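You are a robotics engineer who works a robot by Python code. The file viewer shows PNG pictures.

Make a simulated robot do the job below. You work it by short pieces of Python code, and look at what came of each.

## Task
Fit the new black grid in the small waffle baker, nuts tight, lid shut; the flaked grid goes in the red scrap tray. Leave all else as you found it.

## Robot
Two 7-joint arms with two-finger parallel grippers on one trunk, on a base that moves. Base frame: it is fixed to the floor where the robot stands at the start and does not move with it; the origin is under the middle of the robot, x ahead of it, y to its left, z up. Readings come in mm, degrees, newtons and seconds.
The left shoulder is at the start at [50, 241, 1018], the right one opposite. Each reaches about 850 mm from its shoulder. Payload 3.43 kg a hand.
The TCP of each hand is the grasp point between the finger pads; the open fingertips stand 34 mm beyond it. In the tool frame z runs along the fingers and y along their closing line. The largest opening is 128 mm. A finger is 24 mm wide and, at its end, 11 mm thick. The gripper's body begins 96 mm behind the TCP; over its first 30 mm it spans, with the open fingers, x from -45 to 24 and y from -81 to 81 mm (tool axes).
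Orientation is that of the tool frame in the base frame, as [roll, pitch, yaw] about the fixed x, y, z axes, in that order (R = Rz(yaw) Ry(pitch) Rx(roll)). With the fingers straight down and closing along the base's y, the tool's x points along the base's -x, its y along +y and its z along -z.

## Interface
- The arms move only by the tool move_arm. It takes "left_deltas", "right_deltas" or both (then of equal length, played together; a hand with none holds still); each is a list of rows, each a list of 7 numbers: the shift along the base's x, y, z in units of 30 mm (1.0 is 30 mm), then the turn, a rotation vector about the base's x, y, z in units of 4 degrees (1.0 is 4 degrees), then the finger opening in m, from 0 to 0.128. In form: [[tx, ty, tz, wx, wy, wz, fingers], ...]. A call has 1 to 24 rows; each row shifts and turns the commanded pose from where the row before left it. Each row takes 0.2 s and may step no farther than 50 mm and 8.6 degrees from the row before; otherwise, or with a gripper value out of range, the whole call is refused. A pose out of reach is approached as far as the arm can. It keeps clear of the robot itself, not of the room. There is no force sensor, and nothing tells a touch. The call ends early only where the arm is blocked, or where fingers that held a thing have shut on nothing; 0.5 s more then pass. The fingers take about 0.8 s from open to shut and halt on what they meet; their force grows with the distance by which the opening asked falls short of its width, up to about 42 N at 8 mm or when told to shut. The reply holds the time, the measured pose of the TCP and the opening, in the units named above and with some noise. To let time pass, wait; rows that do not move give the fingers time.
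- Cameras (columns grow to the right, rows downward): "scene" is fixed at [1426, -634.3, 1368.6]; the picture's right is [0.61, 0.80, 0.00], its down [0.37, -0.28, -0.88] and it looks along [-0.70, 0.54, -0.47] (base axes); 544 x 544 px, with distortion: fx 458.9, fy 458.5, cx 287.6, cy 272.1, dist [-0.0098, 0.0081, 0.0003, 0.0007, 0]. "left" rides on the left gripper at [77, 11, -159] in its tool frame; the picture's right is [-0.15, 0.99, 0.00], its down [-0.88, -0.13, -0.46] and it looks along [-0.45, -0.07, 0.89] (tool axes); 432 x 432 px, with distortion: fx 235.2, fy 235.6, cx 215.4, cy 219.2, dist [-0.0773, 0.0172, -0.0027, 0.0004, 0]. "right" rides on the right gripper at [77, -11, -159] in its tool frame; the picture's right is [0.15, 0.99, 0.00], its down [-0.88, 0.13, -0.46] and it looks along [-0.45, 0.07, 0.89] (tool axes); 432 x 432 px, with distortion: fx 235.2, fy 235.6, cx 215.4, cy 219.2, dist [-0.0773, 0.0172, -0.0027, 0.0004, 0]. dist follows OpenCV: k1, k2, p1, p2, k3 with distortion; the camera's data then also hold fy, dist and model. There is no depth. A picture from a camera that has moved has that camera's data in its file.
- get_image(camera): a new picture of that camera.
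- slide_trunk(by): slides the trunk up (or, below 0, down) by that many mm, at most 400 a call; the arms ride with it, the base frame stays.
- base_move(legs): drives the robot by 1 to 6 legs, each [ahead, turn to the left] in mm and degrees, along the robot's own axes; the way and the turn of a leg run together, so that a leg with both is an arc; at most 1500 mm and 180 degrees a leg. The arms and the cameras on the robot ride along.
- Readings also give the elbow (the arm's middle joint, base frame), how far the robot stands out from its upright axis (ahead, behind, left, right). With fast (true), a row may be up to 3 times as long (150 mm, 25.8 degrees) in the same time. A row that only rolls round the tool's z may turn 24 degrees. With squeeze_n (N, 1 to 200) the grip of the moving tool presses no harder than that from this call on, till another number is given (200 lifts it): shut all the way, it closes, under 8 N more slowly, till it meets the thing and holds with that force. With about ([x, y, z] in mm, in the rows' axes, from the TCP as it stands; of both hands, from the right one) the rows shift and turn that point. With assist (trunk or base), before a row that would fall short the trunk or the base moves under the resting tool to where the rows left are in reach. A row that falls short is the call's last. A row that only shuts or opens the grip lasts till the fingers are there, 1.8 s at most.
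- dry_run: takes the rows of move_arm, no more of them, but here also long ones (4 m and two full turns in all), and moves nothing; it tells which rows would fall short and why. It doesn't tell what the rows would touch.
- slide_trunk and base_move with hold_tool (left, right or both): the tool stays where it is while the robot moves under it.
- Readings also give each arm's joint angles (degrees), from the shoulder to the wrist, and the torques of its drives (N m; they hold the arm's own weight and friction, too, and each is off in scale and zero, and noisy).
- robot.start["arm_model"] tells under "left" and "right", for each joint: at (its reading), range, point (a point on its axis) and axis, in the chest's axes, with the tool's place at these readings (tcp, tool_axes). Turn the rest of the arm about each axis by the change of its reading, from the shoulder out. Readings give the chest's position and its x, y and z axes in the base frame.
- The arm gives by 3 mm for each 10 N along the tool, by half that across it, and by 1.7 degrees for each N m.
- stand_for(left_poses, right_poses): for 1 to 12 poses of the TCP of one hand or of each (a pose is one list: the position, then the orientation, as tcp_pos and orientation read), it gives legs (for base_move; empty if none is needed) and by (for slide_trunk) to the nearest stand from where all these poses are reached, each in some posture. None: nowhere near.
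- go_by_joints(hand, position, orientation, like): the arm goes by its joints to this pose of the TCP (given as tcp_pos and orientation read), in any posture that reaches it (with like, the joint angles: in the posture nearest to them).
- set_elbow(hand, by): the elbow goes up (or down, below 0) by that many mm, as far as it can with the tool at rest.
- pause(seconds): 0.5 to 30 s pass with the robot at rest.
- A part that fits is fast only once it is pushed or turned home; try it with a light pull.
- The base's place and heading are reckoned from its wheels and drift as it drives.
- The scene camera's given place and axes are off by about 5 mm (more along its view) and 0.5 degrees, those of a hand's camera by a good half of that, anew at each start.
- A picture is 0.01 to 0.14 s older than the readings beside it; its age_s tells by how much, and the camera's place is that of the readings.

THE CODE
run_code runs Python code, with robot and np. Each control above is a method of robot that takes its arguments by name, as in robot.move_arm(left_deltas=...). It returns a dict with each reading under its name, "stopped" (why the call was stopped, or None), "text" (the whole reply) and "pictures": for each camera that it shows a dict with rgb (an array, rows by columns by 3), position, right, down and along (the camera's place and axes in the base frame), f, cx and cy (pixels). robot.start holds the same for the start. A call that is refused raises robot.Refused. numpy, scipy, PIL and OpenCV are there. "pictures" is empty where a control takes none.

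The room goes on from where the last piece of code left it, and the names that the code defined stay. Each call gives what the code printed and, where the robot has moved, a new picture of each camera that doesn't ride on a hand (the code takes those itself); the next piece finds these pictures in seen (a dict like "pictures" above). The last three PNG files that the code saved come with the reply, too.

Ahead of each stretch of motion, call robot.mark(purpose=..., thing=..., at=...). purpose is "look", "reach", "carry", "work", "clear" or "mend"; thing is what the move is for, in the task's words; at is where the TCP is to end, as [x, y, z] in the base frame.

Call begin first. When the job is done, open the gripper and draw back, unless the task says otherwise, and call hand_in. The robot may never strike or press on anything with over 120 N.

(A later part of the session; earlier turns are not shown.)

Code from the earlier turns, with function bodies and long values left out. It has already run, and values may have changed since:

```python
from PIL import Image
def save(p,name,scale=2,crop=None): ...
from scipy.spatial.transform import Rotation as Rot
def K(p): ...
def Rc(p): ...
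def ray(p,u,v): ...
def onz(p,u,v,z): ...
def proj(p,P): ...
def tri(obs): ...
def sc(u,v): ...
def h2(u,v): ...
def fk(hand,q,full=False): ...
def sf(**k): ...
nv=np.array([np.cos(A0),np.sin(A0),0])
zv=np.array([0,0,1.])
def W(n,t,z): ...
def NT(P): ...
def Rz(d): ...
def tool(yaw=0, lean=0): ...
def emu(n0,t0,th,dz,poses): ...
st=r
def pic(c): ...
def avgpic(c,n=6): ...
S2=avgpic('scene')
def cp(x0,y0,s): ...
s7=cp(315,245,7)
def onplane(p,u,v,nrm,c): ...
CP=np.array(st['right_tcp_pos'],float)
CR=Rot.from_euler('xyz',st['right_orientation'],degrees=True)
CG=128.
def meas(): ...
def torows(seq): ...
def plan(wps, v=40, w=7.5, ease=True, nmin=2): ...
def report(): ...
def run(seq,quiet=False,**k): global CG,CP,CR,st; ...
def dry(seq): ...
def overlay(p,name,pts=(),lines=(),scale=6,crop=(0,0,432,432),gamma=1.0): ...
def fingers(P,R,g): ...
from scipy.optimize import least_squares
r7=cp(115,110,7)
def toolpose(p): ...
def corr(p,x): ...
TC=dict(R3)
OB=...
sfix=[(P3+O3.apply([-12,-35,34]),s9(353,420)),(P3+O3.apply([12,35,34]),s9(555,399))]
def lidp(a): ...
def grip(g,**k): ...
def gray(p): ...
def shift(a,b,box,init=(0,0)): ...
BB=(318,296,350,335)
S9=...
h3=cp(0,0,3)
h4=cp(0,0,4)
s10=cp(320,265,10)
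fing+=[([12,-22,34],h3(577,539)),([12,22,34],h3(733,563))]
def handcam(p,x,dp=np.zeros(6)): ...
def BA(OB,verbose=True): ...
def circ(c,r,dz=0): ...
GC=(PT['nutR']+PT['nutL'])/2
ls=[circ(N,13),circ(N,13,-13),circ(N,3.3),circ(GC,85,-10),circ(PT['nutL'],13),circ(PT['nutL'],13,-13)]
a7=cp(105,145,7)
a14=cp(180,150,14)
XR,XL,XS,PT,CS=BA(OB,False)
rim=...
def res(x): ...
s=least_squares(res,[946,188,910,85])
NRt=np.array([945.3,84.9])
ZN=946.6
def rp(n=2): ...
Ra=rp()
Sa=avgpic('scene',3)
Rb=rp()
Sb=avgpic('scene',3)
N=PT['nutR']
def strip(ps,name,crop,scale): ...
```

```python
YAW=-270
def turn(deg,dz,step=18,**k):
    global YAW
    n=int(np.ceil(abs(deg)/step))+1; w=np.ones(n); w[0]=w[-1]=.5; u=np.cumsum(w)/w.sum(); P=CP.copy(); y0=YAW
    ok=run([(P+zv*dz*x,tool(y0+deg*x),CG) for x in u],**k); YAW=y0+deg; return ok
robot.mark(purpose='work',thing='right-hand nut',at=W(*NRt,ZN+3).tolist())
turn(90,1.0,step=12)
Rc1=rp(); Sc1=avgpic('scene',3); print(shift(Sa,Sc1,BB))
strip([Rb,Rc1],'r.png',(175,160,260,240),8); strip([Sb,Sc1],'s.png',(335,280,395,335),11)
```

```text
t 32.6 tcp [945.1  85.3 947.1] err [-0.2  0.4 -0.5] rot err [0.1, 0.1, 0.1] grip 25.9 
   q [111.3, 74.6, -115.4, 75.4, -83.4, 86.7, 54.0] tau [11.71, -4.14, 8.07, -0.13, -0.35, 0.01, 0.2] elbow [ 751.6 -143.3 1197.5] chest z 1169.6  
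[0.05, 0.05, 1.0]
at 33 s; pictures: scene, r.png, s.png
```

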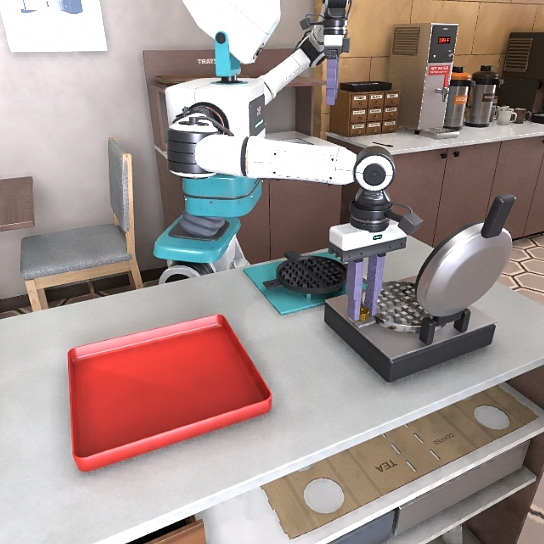

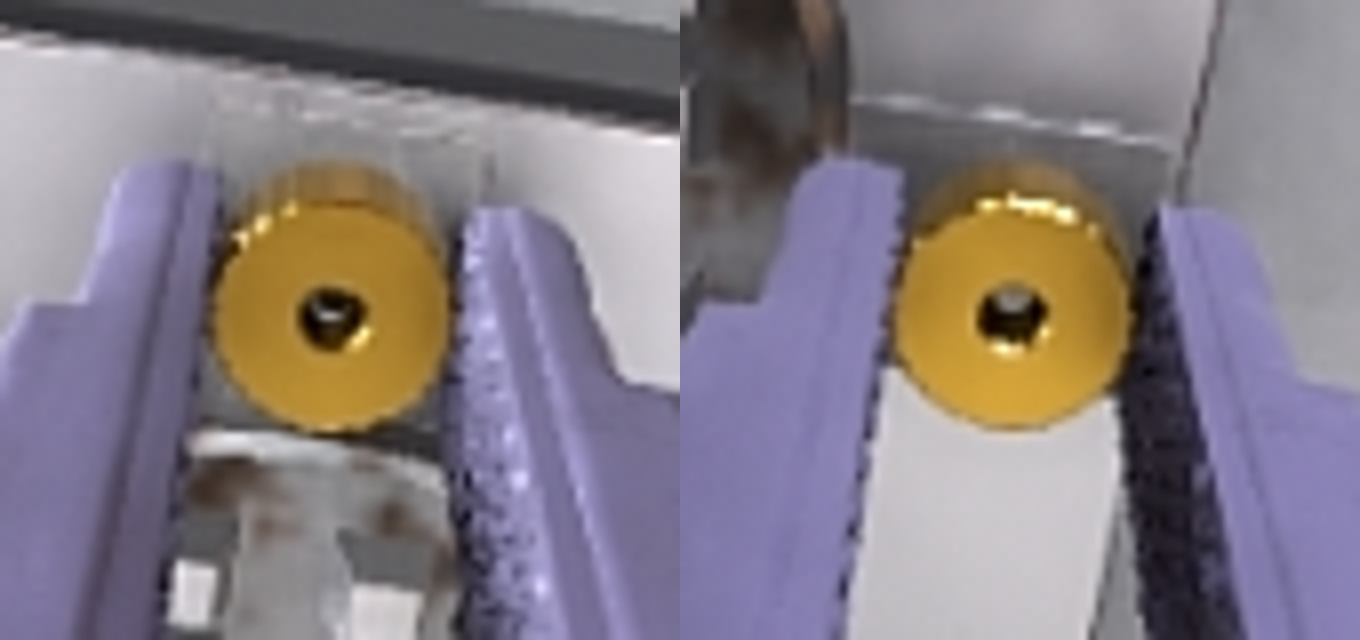

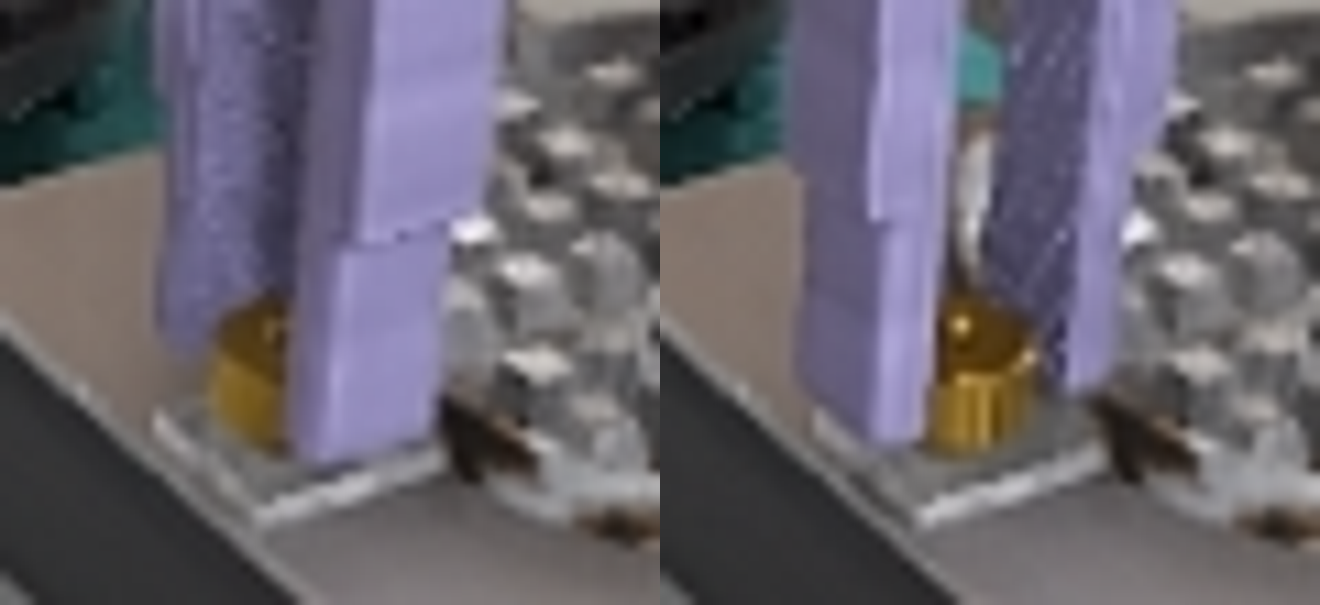

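```python
turn(215,4.0,step=22)
Rd=rp(); Sd=avgpic('scene',3); print(shift(Sa,Sd,(318,296,340,335)))
strip([Rb,Rd],'r.png',(175,160,260,240),8); strip([Sb,Sd],'s.png',(335,280,395,335),11)
```

```text
t 35.2 tcp [945.   84.6 948.2] err [-0.3 -0.3 -3.4] rot err [-0.11, 0.16, 0.0] grip 25.9 
   q [110.8, 74.5, -113.9, 75.1, -83.6, 88.0, -161.0] tau [13.66, -4.72, 10.28, -1.33, -0.54, -0.07, 0.09] elbow [ 753.  -147.3 1197. ] chest z 1166.5  
[0.06, 0.08, 1.0]
at 35 s; pictures: scene, r.png, s.png
```

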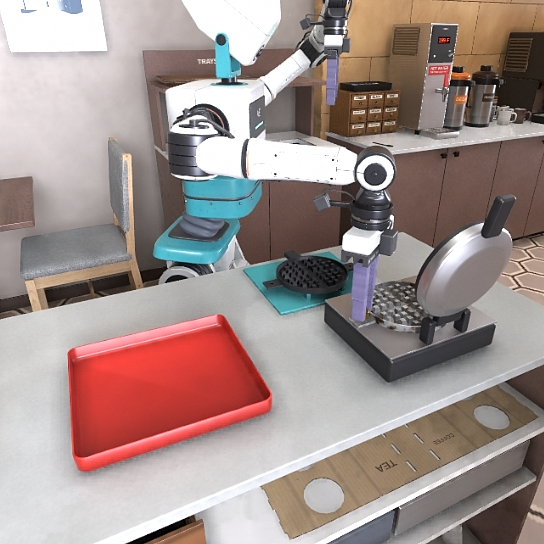

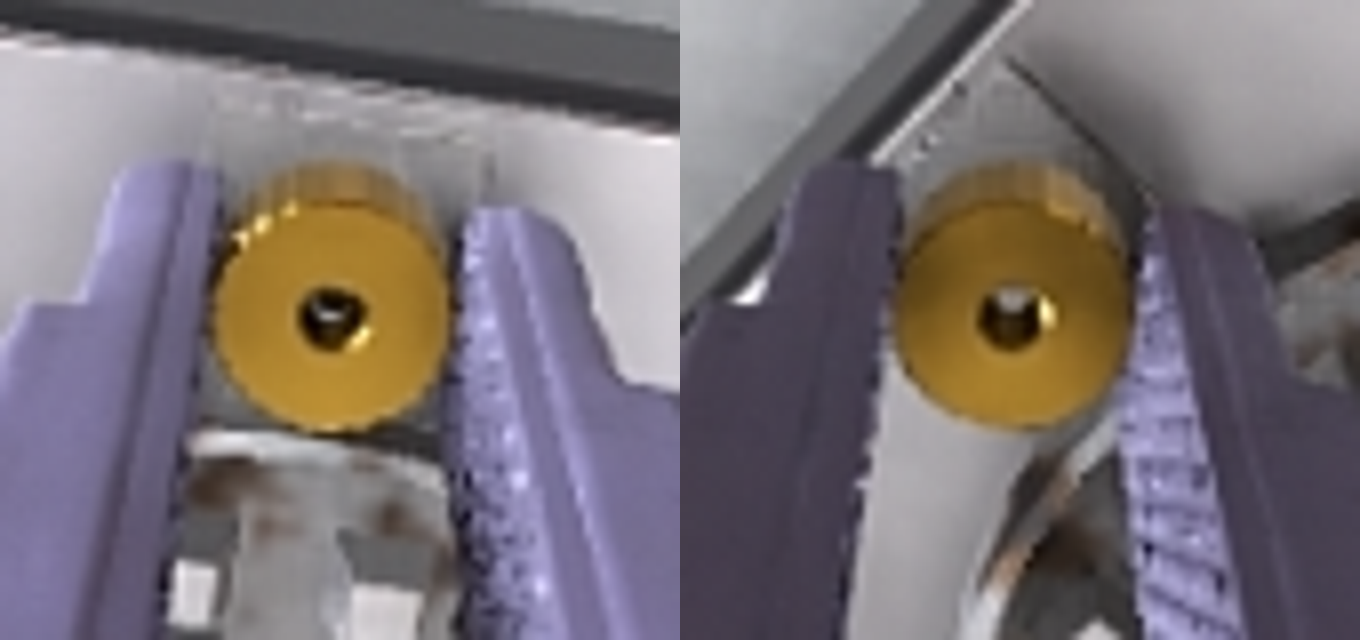

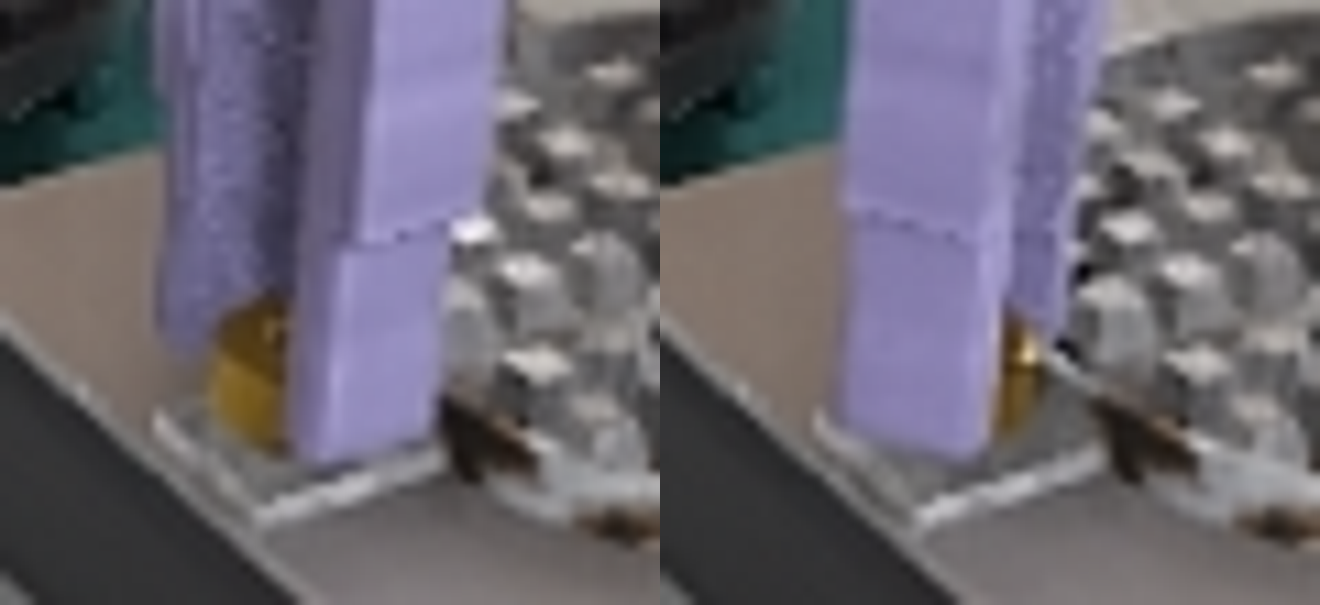

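```python
def regrip(xy,z,back):
    run([(W(*xy,z),tool(YAW),CG)],quiet=True) if False else None
    run([(W(*xy,z),tool(YAW),38),(W(*xy,z),tool(YAW),38)],quiet=True)
    print('open',st['right_grip_width'])
    turn(back,0,step=23.5,quiet=True); grip(0)
robot.mark(purpose='work',thing='right-hand nut',at=W(*NRt,ZN+6).tolist())
regrip(NRt,948.0,-325)
turn(165,4.0,step=22)
if meas()[0][2]-CP[2]<-1.5: turn(162,0.8,step=22)
Re=rp(); Se=avgpic('scene',3); print(shift(Sa,Se,(318,296,340,335)))
strip([Rb,Re],'r.png',(175,160,260,240),8); strip([Sb,Se],'s.png',(335,280,395,335),11)
```

```text
open 37.9
t 41.1 tcp [944.6  84.4 947.4] err [-0.7 -0.5 -0.6] rot err [-0.0, -0.0, 0.1] grip 26.0 
   q [113.0, 74.4, -117.3, 75.5, -83.0, 86.6, 164.1] tau [9.5, -5.07, 6.27, 0.82, 0.23, 0.01, 0.18] elbow [ 751.8 -147.1 1198.6] chest z 1167.0  
t 43.3 tcp [946.2  85.7 947.9] err [ 0.9  0.8 -4.1] rot err [-0.02, 0.14, 0.1] grip 26.0 
   q [112.0, 74.4, -115.7, 75.2, -83.2, 87.2, -1.1] tau [11.19, -3.85, 8.05, -0.38, -0.39, 0.62, 0.05] elbow [ 754.8 -146.6 1198.3] chest z 1167.3  
t 45.5 tcp [945.3  85.1 949.2] err [-0.   0.2 -3.6] rot err [0.08, 0.06, -0.0] grip 26.0 
   q [111.4, 74.6, -114.4, 75.4, -83.6, 87.9, -162.9] tau [13.21, -4.8, 10.03, -0.57, -0.57, -0.42, 0.09] elbow [ 752.3 -146.1 1192.7] chest z 1165.4  
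[0.04, 0.07, 1.0]
at 45 s; pictures: scene, r.png, s.png
```

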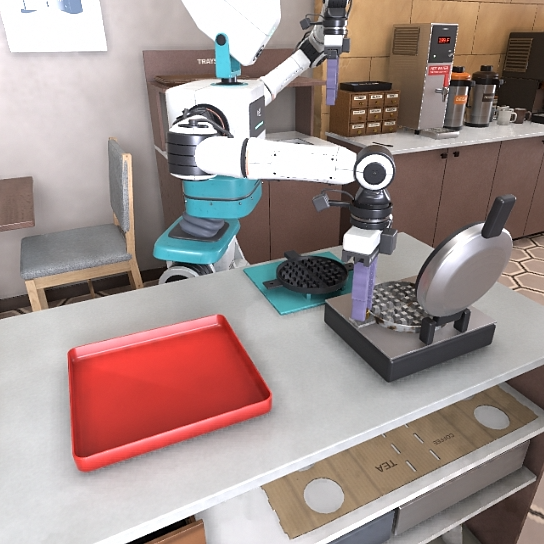

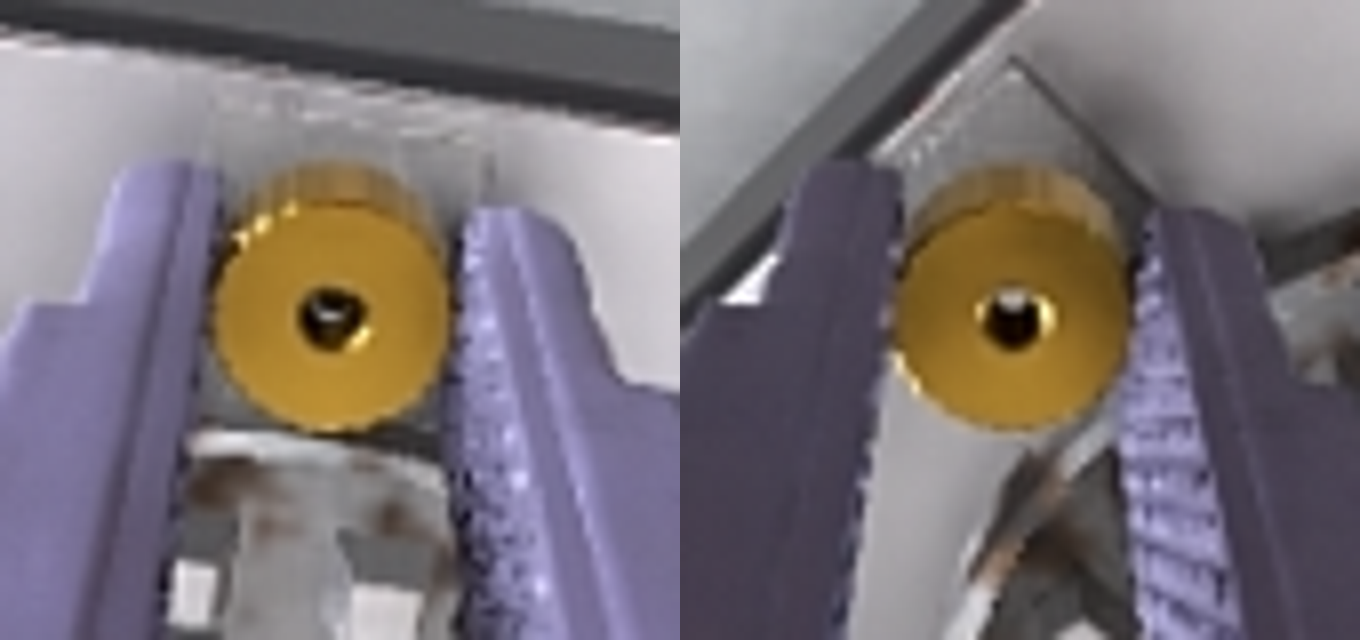

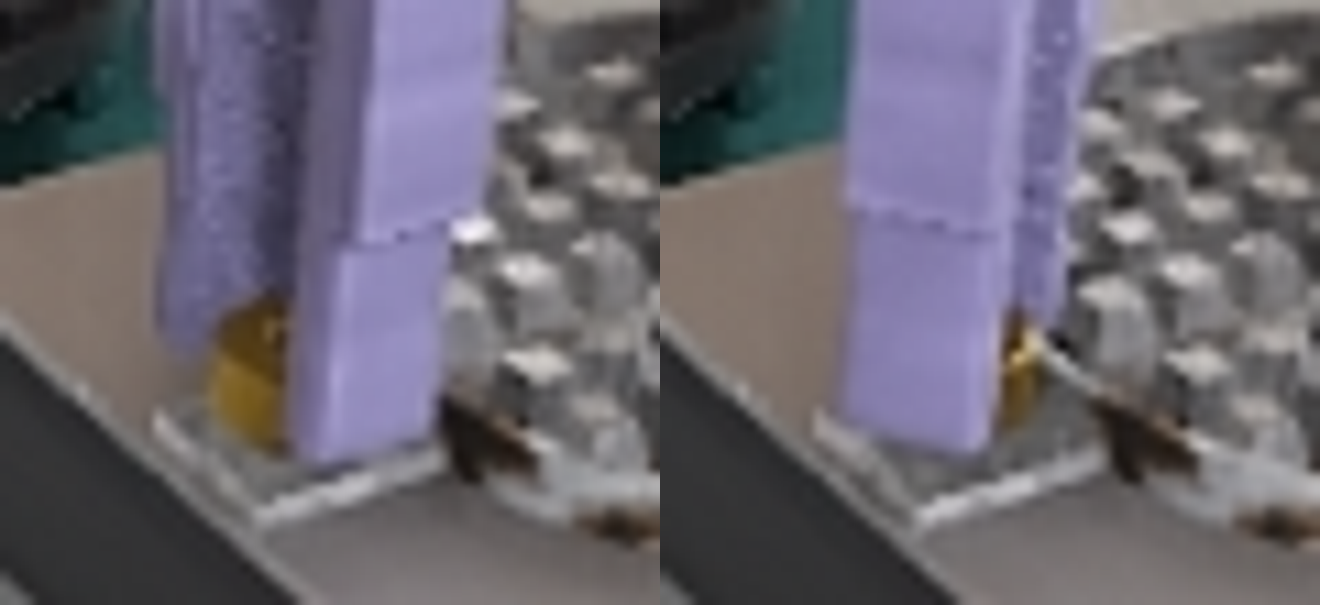

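```python
regrip(NRt,949.0,-327)
turn(165,4.0,step=22)
if meas()[0][2]-CP[2]<-1.5: turn(162,0.6,step=22)
Re=rp(); Se=avgpic('scene',3); print(shift(Sa,Se,(318,296,340,335)))
strip([Rb,Re],'r.png',(175,160,260,240),8); strip([Sb,Se],'s.png',(335,280,395,335),11)
```

```text
open 37.6
t 50.5 tcp [945.7  85.2 948.9] err [ 0.4  0.3 -0.1] rot err [0.09, -0.03, -0.2] grip 25.8 
   q [114.3, 74.2, -118.8, 75.4, -82.5, 86.4, 164.2] tau [9.36, -4.9, 6.45, 0.03, -0.07, -0.1, 0.06] elbow [ 752.1 -147.9 1198.7] chest z 1168.7  
t 52.7 tcp [945.9  85.8 948.8] err [ 0.6  0.9 -4.2] rot err [0.08, -0.06, 0.2] grip 25.8 
   q [112.7, 74.5, -115.9, 75.5, -83.3, 87.5, -0.9] tau [10.6, -4.14, 7.82, 0.32, 0.17, 0.78, 0.09] elbow [ 754.  -148.6 1196.6] chest z 1164.9  
t 54.8 tcp [945.6  85.5 949.3] err [ 0.3  0.6 -4.3] rot err [-0.1, 0.3, 0.2] grip 25.8 
   q [111.5, 74.4, -114.4, 75.0, -83.5, 88.2, -163.2] tau [13.08, -5.28, 9.87, -0.59, -0.45, -0.23, 0.09] elbow [ 753.6 -145.  1195.3] chest z 1164.8  
[0.06, 0.08, 1.0]
at 55 s; pictures: scene, r.png, s.png
```

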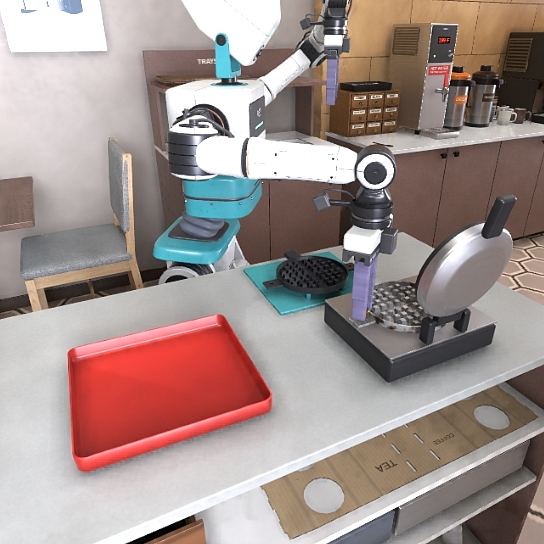

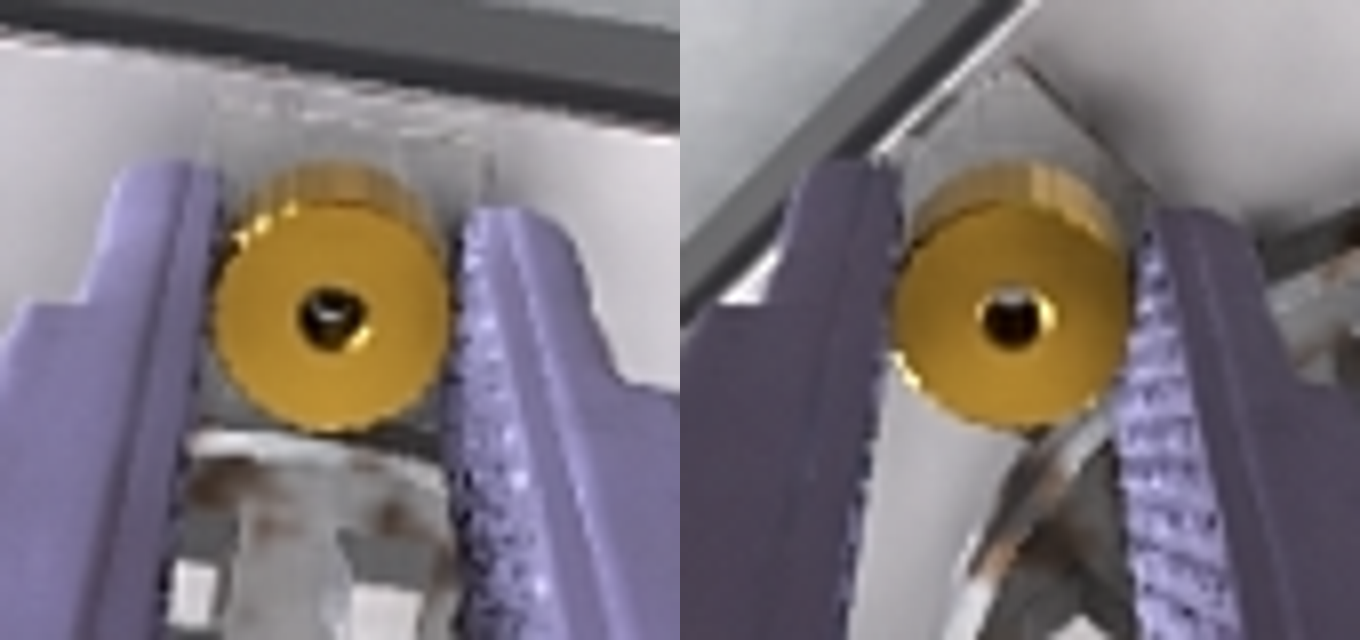

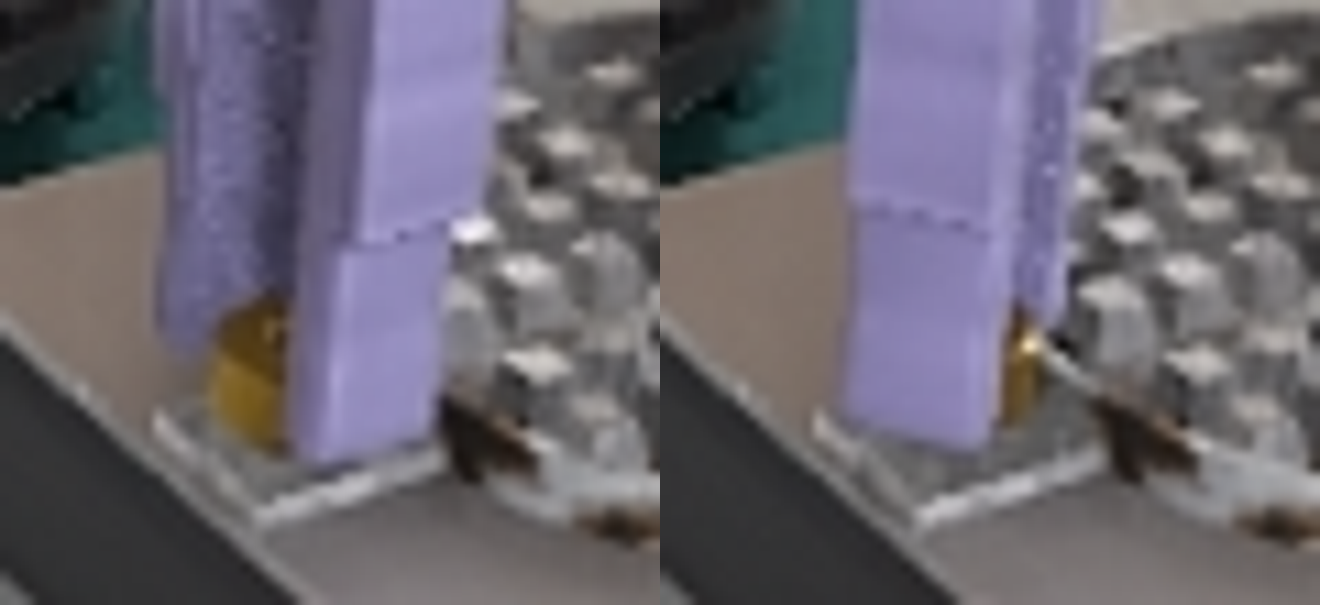

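```python
regrip(NRt,949.6,-327)
turn(165,4.0,step=22)
if meas()[0][2]-CP[2]<-1.5: turn(162,0.6,step=22)
Rf=rp(); Sf=avgpic('scene',3); print(shift(Sa,Sf,(318,296,340,335)),YAW)
strip([Re,Rf],'r.png',(175,160,260,240),8); strip([Se,Sf],'s.png',(335,280,395,335),11)
```

```text
open 37.7
t 59.7 tcp [945.9  84.9 948.2] err [ 0.6 -0.  -1.4] rot err [-0.03, -0.09, -0.2] grip 25.4 
   q [112.6, 74.2, -117.0, 75.2, -83.0, 86.6, 164.3] tau [9.8, -4.24, 6.35, 0.08, -0.05, -0.12, 0.11] elbow [ 753.  -147.7 1200.7] chest z 1169.0  
t 62.0 tcp [945.   85.9 950.6] err [-0.3  1.  -3. ] rot err [-0.05, 0.28, 0.3] grip 25.4 
   q [112.7, 74.5, -115.9, 75.4, -83.2, 87.7, -1.2] tau [12.65, -5.44, 9.43, -1.27, -0.47, -0.02, 0.07] elbow [ 751.9 -146.4 1197.6] chest z 1164.8  
t 64.1 tcp [945.7  84.9 950. ] err [ 0.4 -0.  -4.2] rot err [0.0, -0.0, -0.0] grip 25.4 
   q [107.8, 74.9, -110.0, 75.4, -85.0, 88.5, -162.6] tau [11.7, -3.31, 8.69, 0.32, -0.16, 0.4, 0.1] elbow [ 753.7 -148.  1192.6] chest z 1169.6  
[0.05, 0.09, 1.0] 37
at 64 s; pictures: scene, r.png, s.png
```

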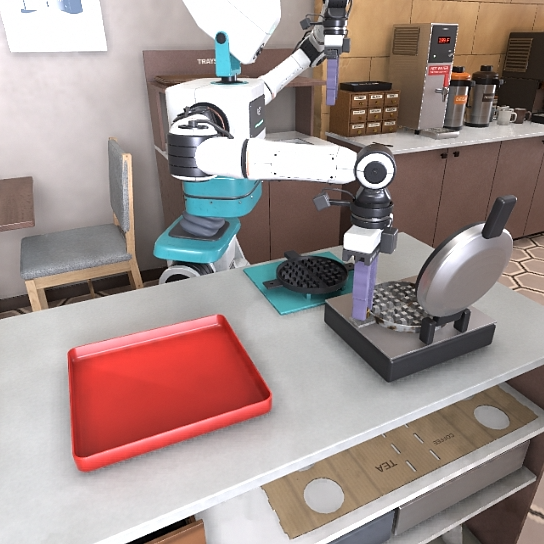

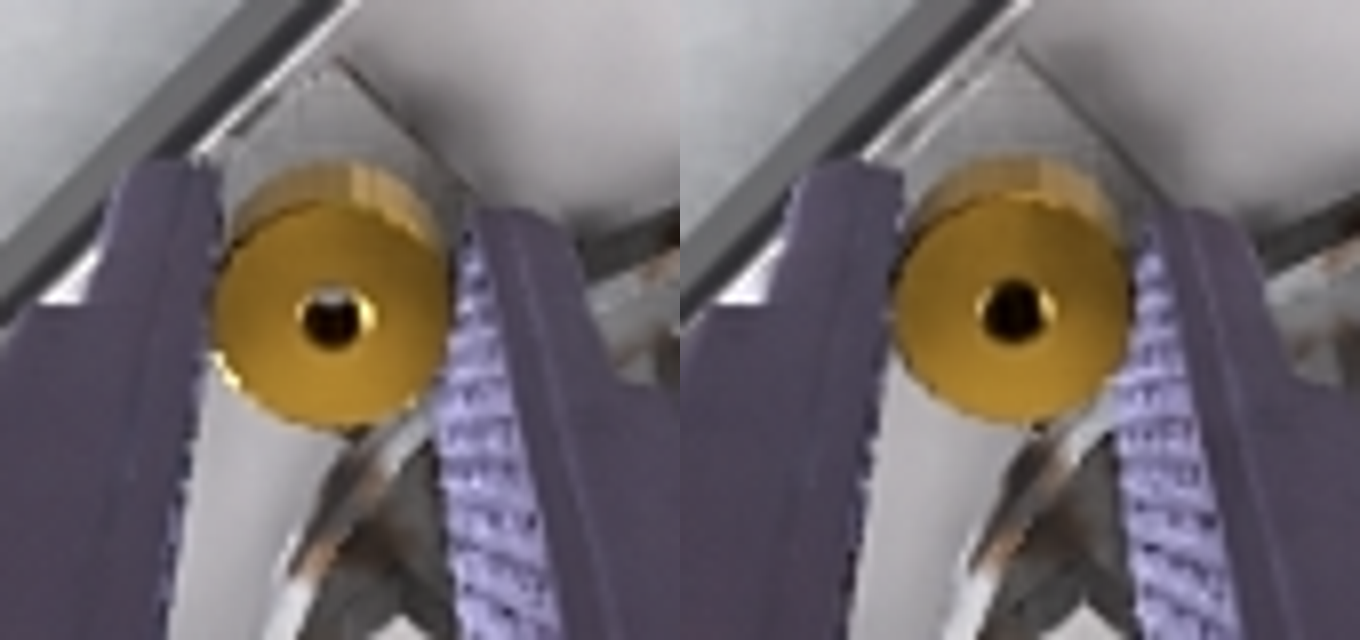

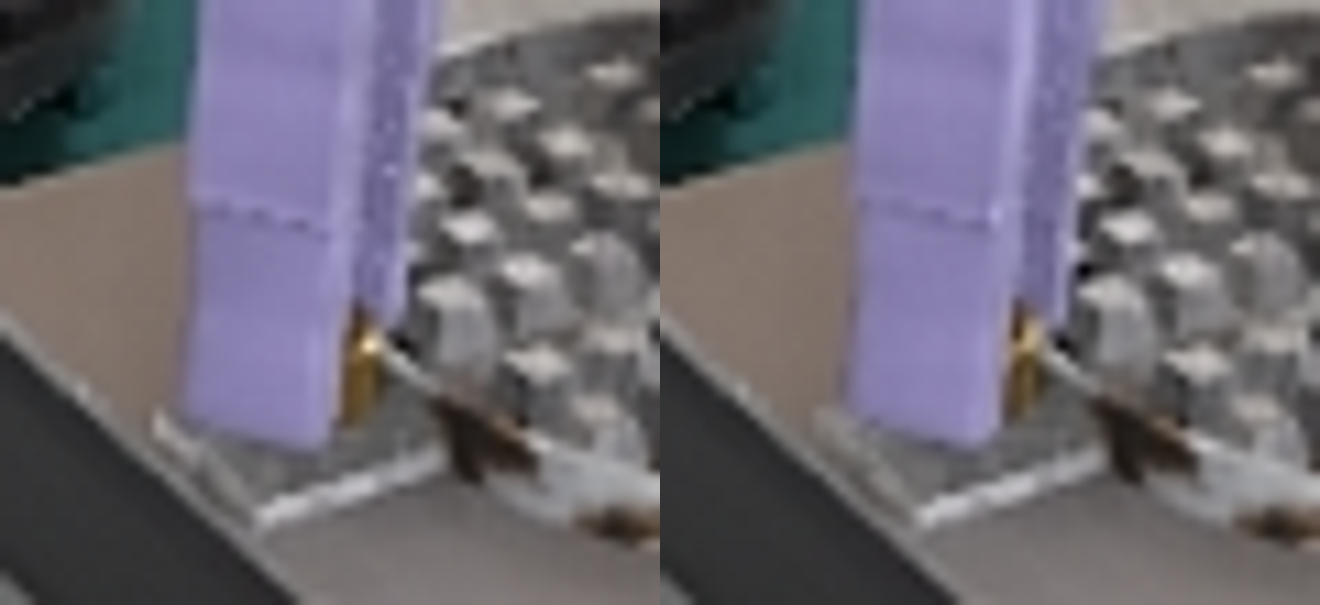

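```python
run([(CP+zv*1.5,CR,0),(CP+zv*3,CR,0)])
Rg=rp(); Sg=avgpic('scene',3); print(shift(Sa,Sg,(318,296,340,335)),'hand',shift(Sf,Sg,(342,225,398,262)),shift(Se,Sf,(342,225,398,262)),shift(Sd,Se,(342,225,398,262)))
strip([Rf,Rg],'r.png',(175,160,260,240),8); strip([Sf,Sg],'s.png',(335,280,395,335),11)
```

```text
t 64.5 tcp [945.7  84.9 950. ] err [ 0.4 -0.  -7.2] rot err [0.06, -0.08, -0.1] grip 25.4 
   q [107.9, 75.0, -109.9, 75.5, -85.0, 88.6, -162.6] tau [14.39, -3.23, 10.18, 0.06, -0.23, 0.89, 0.18] elbow [ 753.7 -148.  1192.6] chest z 1170.1  
[0.07, 0.07, 1.0] hand [0.08, 0.03, 1.0] [-0.01, -0.53, 1.0] [1.07, -1.12, 0.98]
at 65 s; pictures: scene, r.png, s.png
```

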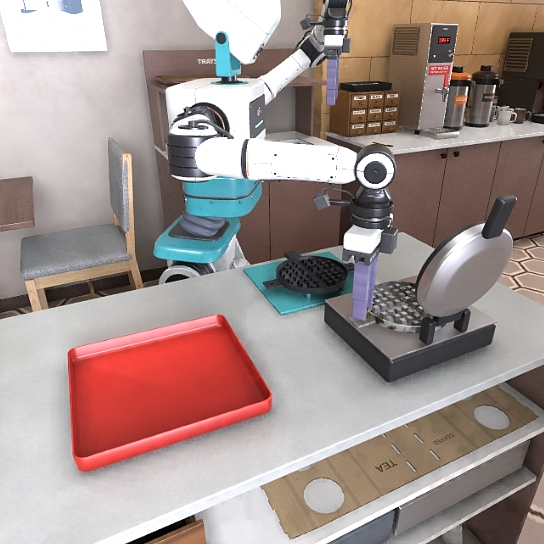

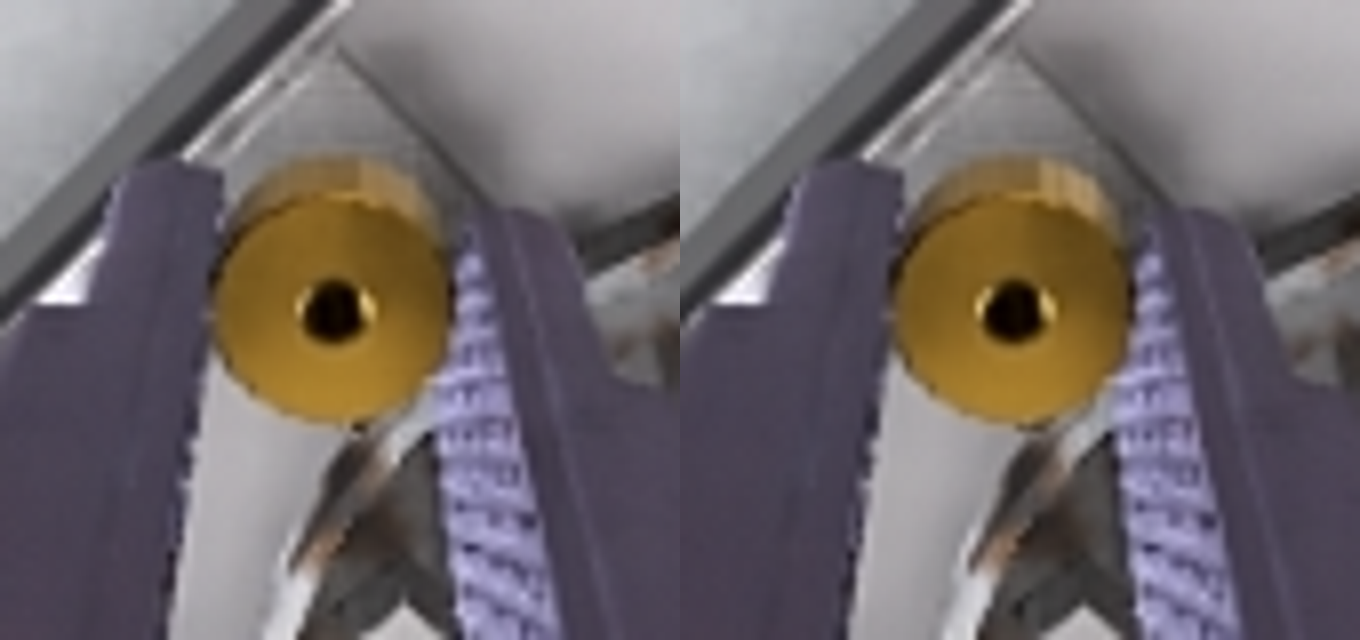

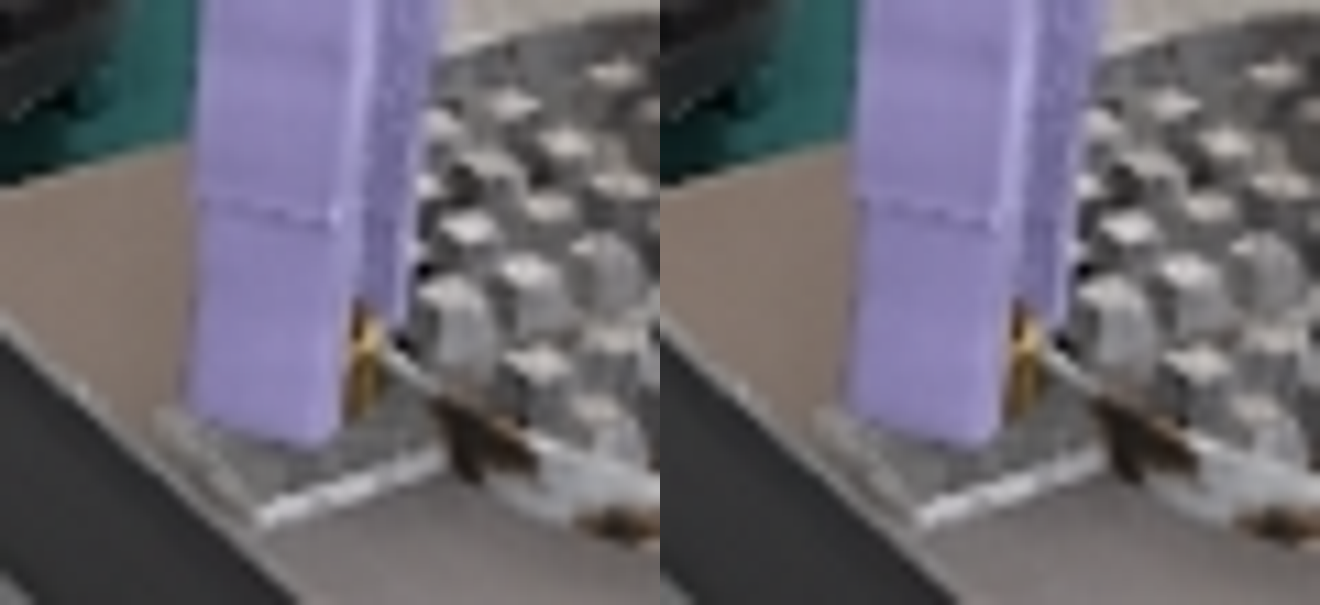

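```python
run([(W(*NRt,950.2),tool(YAW),38),(W(*NRt,950.2),tool(YAW),38)])
Rh=rp(); Sh=avgpic('scene',3)
turn(-327,0,step=23.5)
Ri=rp(); Si=avgpic('scene',5)
strip([Rh,Ri],'r.png',(175,160,260,240),8); strip([Sa,Si],'s.png',(335,280,395,335),11)
```

```text
t 65.4 tcp [945.2  83.1 950.1] err [-0.1 -1.8 -0.1] rot err [0.02, 0.14, -0.0] grip 38.4 
   q [107.6, 75.0, -109.8, 75.3, -85.0, 88.4, -162.8] tau [9.05, -4.06, 6.26, 0.16, -0.02, -0.07, 0.16] elbow [ 753.7 -148.  1192.6] chest z 1169.0  
t 68.9 tcp [944.6  84.5 949.8] err [-0.7 -0.4 -0.4] rot err [-0.0, -0.0, -0.1] grip 38.4 
   q [114.0, 74.2, -118.4, 75.3, -82.7, 86.7, 164.1] tau [9.3, -5.08, 6.5, 0.0, 0.03, 0.03, 0.09] elbow [ 752.3 -144.9 1200. ] chest z 1167.7
at 69 s; pictures: scene, r.png, s.png
```

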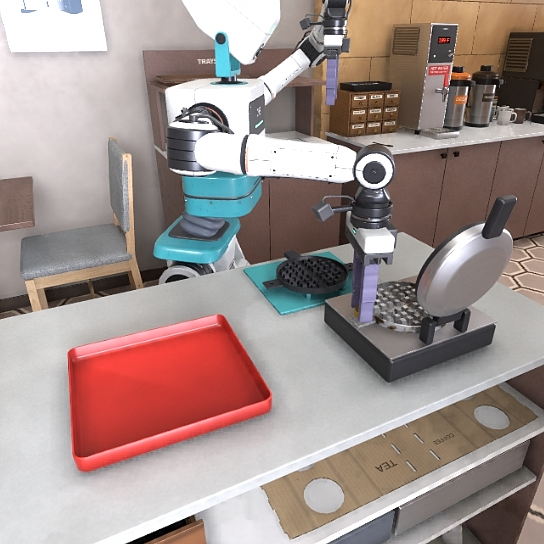

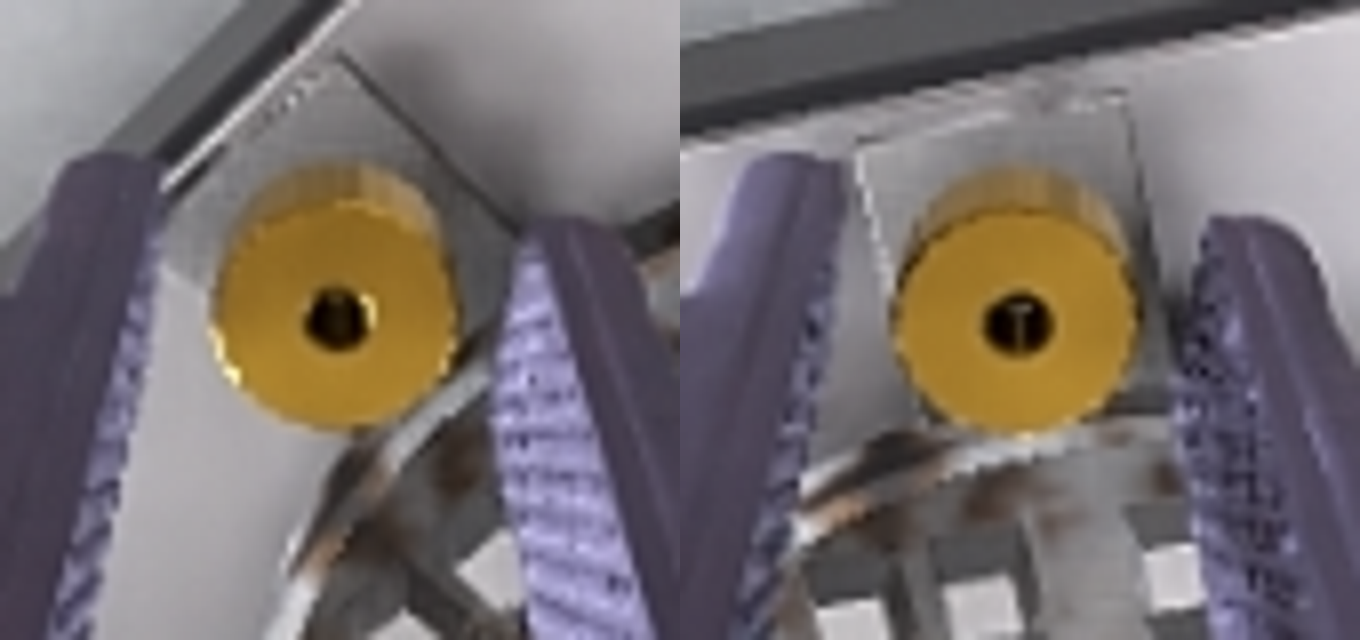

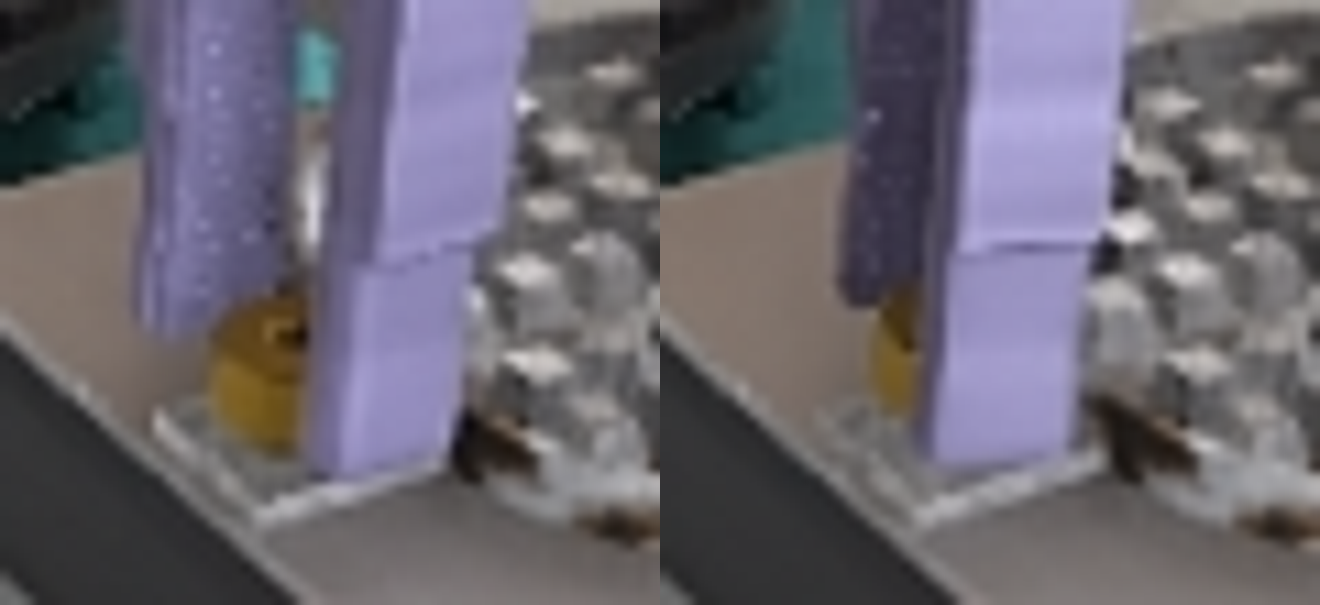

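```python
grip(0)
Rj0=rp()
turn(165,4.5,step=22)
Rj1=rp(); Sj1=avgpic('scene',3)
if meas()[0][2]-CP[2]<-1.5: turn(162,0.8,step=22)
Rj=rp(); Sj=avgpic('scene',3); print(shift(Sa,Sj,(318,296,340,335)),YAW)
strip([Rj0,Rj1,Rj],'r.png',(185,160,250,240),7); strip([Sc1,Sj1,Sj],'s.png',(340,280,385,335),10)
```

```text
t 69.6 tcp [944.1  84.8 949.9] err [-1.2 -0.1 -0.3] rot err [-0.09, 0.03, -0.1] grip 25.4 
   q [114.0, 74.2, -118.3, 75.4, -82.7, 86.7, 164.2] tau [9.43, -4.41, 6.4, -0.09, -0.14, -0.1, 0.08] elbow [ 752.3 -144.9 1200. ] chest z 1167.7  
t 71.9 tcp [945.1  85.9 954.7] err [-0.2  1.   0. ] rot err [-0.19, 0.25, -0.1] grip 25.4 
   q [114.7, 73.8, -118.1, 74.7, -82.3, 87.9, -1.2] tau [9.37, -5.17, 6.19, -0.18, 0.01, -0.02, 0.16] elbow [ 754.  -143.4 1203.5] chest z 1165.5  
[-0.06, 0.0, 1.0] -125
at 72 s; pictures: scene, r.png, s.png
```

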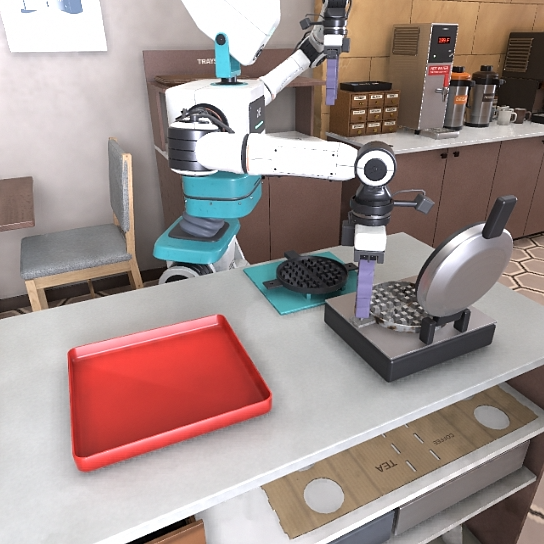

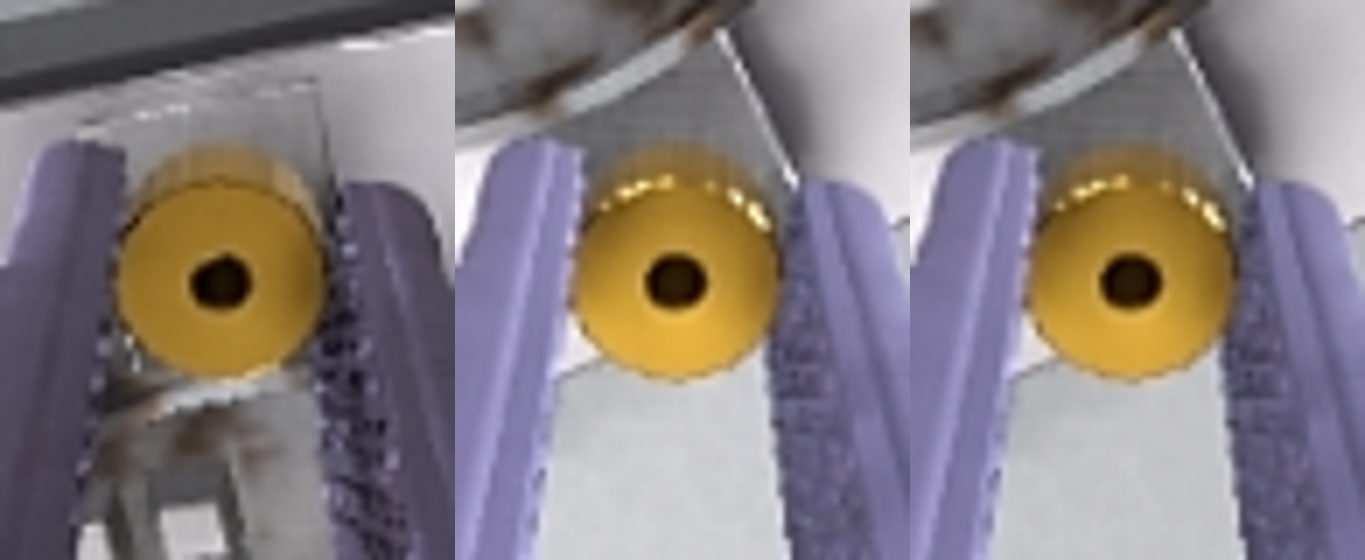

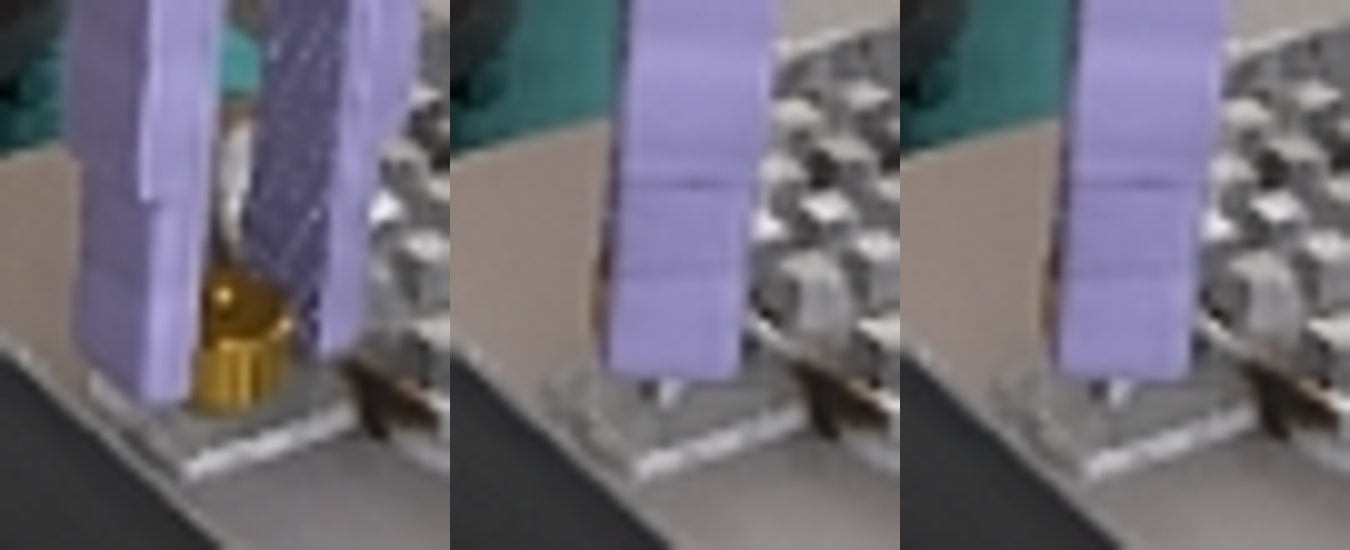

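```python
PR=np.array([945,12.])
robot.mark(purpose='carry',thing='right-hand nut',at=W(*PR,883).tolist())
seq=[(W(*NRt,z),tool(YAW),0) for z in (958,965,975)]
P0,R0_=CP.copy(),CR; CP=seq[-1][0]
seq+=plan([(W(945,70,985),tool(-133),0),(W(945,25,965),tool(-155),0),(W(*PR,915),tool(-178),0),(W(*PR,892),tool(-180),0)],v=22)
CP=P0
if dry(seq):
    run(seq); YAW=-180
    Rk=rp(3); Sk=avgpic('scene',5); save(Rk,'r.png',3,(0,0,432,290)); save(Sk,'s.png',11,(295,285,390,360))
```

```text
every row is in reach
t 74.9 tcp [944.7  12.  891.5] err [-0.3 -0.  -0.5] rot err [-0.1, -0.1, -0.0] grip 25.4 
   q [109.3, 85.4, -118.2, 80.1, -87.0, 81.4, 48.7] tau [8.02, -3.84, 7.03, 0.59, -0.04, -0.06, 0.09] elbow [ 736.  -198.6 1172.1] chest z 1165.4
at 75 s; pictures: scene, r.png, s.png
```

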